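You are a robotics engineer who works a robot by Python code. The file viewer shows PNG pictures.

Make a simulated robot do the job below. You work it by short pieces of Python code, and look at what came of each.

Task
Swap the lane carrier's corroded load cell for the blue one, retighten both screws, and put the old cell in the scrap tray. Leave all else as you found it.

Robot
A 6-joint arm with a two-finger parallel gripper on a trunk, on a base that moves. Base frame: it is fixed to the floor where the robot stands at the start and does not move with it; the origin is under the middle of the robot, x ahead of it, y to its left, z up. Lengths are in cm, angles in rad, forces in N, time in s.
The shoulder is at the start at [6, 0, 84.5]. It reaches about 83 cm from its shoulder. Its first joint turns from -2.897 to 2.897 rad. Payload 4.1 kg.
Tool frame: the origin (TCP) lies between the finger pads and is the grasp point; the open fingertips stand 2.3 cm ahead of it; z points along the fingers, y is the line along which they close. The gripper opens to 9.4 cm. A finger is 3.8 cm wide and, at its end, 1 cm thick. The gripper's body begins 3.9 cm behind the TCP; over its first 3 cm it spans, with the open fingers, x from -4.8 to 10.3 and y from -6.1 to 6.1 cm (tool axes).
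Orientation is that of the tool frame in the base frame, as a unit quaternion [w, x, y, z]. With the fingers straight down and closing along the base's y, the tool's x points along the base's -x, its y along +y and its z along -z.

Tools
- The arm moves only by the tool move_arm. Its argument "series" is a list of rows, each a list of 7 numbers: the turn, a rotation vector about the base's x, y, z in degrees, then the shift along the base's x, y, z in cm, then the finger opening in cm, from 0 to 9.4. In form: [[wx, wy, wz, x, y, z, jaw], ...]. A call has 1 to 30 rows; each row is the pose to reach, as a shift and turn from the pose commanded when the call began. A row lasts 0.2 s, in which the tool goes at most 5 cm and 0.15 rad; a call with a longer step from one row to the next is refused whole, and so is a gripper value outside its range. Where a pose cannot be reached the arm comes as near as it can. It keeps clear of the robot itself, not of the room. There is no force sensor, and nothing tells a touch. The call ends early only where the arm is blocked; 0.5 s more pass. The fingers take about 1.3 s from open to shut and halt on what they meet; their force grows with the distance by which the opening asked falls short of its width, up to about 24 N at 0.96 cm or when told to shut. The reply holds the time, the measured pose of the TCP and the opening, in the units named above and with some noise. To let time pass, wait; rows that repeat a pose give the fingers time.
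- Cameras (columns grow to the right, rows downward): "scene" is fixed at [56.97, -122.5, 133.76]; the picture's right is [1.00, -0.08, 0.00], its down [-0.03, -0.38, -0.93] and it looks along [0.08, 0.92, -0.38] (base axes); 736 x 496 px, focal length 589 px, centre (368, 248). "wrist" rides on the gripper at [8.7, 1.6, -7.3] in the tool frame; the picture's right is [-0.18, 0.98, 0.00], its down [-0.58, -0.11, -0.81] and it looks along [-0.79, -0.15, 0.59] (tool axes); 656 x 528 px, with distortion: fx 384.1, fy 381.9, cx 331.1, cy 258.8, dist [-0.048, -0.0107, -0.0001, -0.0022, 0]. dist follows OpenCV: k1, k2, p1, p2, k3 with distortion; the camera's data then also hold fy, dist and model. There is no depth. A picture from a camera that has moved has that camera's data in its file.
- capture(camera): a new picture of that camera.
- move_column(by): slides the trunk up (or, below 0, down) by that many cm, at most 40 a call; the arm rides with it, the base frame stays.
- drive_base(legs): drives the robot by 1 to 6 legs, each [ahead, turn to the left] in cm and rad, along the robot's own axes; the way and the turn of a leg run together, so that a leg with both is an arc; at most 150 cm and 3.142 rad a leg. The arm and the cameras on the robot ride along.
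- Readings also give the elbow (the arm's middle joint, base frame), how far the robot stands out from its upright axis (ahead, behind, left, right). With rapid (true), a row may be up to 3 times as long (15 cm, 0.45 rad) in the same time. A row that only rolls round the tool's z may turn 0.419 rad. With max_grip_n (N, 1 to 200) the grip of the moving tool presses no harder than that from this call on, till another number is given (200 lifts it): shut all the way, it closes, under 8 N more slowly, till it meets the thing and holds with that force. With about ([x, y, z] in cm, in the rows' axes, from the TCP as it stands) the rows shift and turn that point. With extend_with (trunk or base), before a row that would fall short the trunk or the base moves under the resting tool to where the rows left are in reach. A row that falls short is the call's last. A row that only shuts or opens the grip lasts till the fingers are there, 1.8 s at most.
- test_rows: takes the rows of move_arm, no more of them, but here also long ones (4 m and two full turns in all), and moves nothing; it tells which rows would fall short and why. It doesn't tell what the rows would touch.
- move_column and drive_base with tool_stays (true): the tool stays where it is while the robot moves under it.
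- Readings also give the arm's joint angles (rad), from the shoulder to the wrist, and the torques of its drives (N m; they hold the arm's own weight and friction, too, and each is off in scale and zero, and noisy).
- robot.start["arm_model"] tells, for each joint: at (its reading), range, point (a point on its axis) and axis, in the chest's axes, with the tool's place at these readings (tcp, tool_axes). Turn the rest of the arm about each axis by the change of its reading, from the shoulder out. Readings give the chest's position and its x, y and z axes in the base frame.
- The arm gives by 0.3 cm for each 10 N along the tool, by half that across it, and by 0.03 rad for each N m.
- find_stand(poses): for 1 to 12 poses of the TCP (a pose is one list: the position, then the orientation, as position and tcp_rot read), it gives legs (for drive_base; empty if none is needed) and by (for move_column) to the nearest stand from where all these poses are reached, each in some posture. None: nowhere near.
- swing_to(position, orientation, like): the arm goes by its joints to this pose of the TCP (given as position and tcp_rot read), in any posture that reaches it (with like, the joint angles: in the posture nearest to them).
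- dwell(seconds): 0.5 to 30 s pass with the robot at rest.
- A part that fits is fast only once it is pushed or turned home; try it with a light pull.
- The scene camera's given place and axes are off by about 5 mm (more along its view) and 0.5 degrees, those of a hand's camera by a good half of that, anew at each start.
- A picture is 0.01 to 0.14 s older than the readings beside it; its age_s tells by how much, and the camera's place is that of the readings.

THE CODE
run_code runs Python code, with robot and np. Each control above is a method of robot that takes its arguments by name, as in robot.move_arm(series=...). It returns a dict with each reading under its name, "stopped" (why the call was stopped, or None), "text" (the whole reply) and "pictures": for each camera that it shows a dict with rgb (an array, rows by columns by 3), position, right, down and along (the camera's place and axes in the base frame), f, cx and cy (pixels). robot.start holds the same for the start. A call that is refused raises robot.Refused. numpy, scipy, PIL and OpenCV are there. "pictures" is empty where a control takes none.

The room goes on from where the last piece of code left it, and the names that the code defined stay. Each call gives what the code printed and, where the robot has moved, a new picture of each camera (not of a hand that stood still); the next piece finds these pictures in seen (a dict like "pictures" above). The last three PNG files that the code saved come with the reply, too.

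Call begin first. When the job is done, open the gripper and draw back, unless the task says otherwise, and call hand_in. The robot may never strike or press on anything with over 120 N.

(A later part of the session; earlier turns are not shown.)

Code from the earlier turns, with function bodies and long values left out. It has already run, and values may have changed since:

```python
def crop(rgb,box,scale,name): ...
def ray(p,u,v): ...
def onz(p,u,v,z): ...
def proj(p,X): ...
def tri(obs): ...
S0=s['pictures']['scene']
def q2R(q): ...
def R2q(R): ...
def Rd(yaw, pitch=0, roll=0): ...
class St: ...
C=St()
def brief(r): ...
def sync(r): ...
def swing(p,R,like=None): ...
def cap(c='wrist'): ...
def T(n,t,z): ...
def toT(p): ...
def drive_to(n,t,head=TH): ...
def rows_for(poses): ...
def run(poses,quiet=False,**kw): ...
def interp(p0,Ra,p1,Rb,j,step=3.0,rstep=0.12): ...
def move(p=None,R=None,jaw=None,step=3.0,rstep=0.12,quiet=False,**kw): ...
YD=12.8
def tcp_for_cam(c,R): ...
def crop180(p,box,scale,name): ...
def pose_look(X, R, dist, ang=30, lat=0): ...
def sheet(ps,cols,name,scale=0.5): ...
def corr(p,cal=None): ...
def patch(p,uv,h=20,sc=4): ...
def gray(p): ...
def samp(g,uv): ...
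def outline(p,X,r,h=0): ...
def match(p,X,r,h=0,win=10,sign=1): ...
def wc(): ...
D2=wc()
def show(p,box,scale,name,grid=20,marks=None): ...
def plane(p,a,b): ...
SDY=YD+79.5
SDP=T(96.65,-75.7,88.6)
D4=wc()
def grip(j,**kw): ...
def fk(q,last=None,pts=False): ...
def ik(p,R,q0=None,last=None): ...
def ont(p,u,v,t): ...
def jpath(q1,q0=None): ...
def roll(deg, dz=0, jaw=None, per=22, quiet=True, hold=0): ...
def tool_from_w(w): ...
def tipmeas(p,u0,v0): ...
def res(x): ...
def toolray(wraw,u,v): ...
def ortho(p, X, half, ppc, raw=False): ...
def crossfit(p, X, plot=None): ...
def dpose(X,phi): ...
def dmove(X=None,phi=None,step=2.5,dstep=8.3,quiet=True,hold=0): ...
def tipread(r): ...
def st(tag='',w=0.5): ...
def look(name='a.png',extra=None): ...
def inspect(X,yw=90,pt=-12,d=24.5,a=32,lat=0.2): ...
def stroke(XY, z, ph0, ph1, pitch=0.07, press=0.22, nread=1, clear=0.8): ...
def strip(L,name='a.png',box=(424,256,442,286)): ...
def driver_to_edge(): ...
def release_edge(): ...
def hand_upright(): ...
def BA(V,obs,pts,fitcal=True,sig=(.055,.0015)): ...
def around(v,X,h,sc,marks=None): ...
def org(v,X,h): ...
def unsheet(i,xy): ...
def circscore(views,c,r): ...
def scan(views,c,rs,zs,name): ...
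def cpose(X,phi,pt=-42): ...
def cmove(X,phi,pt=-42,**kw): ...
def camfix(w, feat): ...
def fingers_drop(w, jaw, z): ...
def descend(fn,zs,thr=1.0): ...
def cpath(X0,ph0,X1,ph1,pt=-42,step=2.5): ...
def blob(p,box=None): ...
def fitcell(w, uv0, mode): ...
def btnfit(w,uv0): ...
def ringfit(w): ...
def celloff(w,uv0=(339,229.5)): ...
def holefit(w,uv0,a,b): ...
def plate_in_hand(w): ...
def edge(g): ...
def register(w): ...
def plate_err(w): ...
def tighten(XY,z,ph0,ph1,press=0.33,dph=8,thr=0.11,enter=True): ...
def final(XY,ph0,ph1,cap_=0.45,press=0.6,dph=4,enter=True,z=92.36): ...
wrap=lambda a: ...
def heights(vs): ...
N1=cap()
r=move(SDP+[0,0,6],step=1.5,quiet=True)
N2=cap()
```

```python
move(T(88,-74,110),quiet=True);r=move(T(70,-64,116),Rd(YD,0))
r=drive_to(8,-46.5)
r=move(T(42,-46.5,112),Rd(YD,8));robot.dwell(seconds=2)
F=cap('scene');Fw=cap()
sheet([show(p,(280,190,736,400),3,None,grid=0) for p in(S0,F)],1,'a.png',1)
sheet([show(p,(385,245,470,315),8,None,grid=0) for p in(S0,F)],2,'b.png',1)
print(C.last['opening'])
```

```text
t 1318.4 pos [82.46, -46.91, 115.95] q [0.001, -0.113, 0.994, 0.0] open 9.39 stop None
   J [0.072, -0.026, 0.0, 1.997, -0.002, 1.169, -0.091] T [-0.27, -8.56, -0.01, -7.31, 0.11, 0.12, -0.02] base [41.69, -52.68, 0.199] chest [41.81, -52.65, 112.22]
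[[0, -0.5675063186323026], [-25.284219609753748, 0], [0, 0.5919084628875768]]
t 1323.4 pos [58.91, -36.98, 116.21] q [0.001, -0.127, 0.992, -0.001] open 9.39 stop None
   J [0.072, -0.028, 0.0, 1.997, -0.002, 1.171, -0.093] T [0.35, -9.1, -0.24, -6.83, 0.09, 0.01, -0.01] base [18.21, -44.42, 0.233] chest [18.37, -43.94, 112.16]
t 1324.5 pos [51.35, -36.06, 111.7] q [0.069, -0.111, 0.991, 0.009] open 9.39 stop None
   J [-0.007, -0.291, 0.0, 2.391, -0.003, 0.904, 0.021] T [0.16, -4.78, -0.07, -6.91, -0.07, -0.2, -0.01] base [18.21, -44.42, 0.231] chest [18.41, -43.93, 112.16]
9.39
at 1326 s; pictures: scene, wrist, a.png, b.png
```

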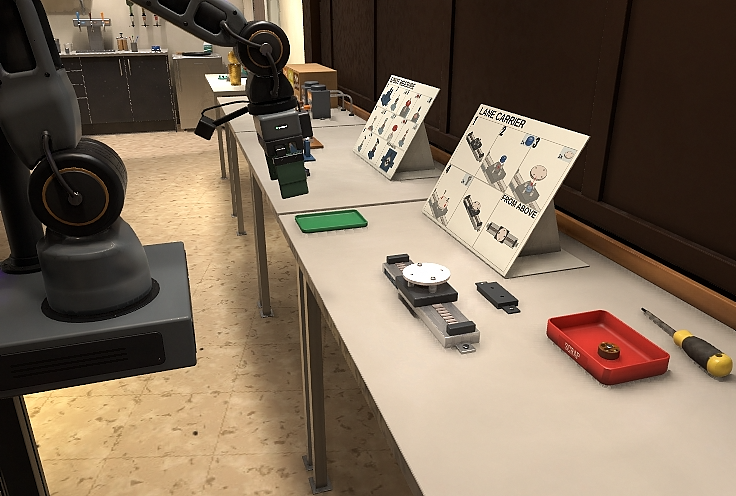

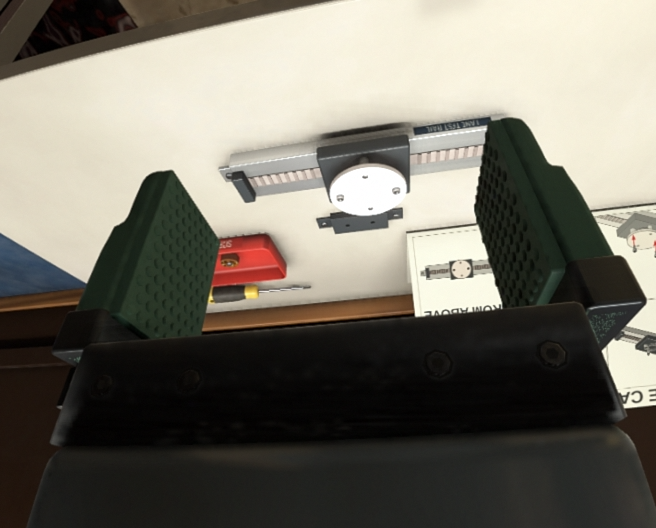

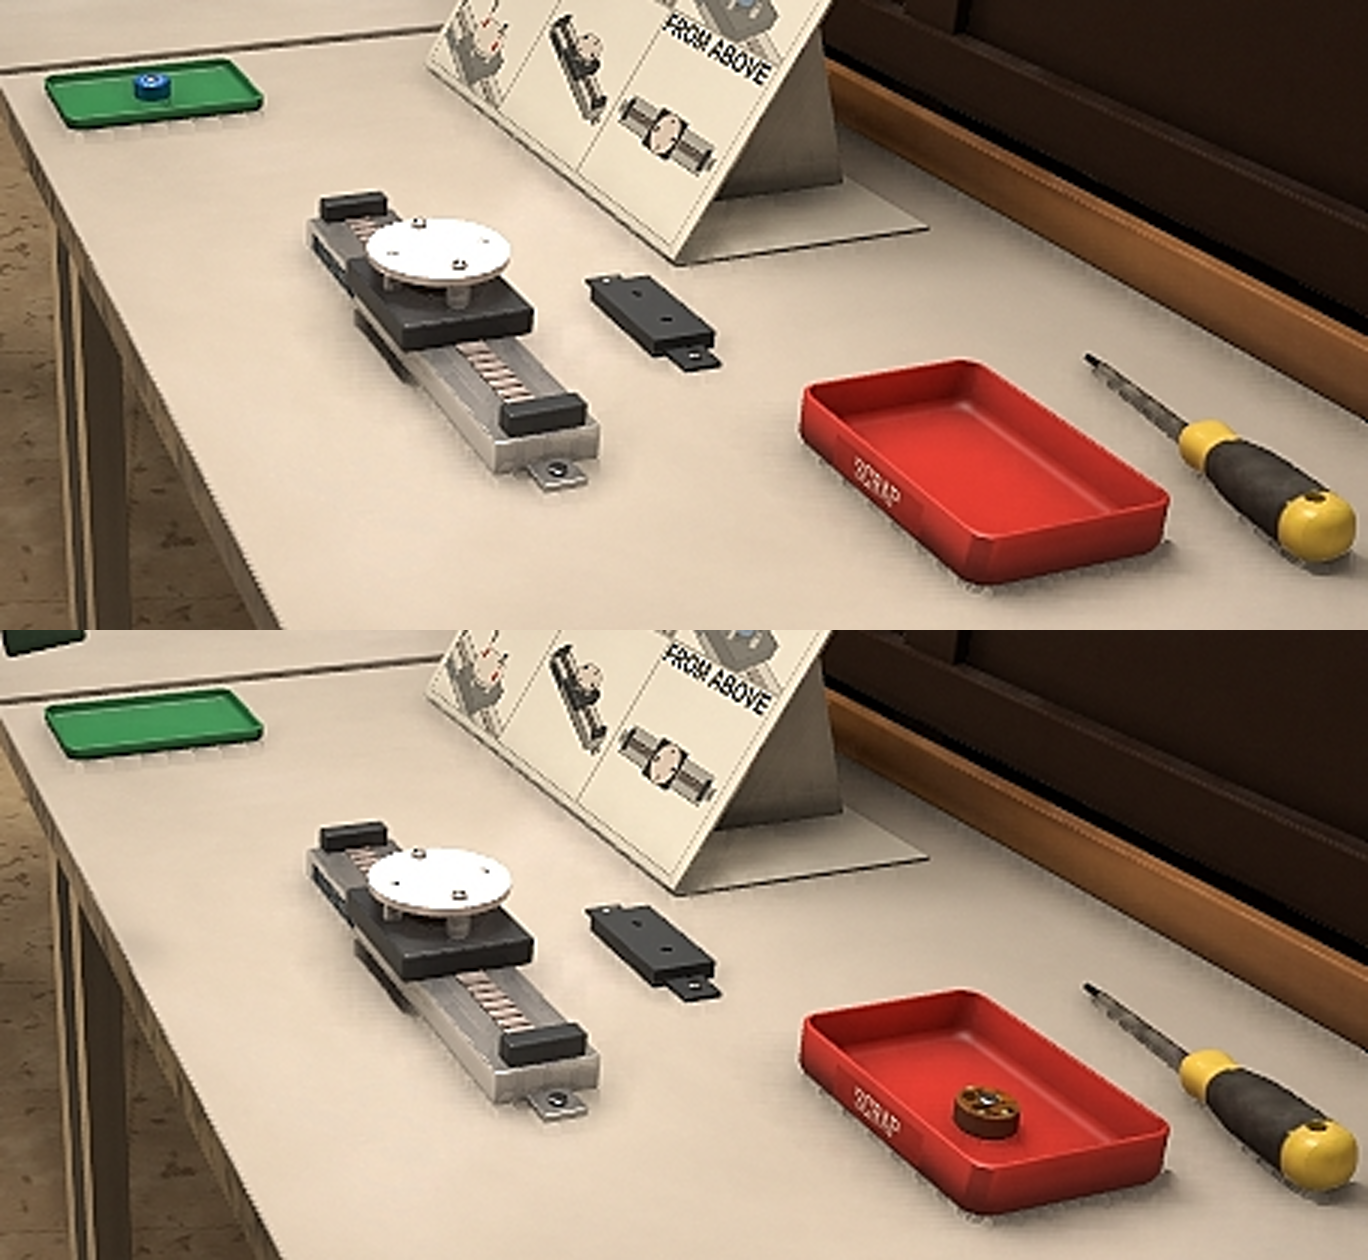

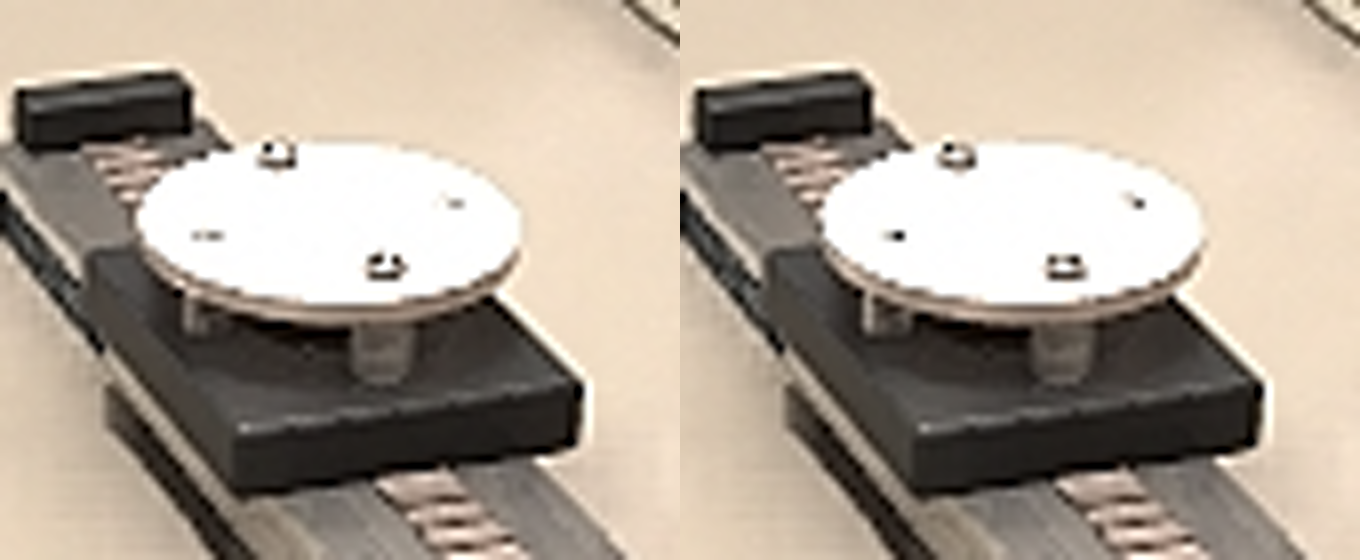

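Request:
hand_in()

```text
Handed in.
```

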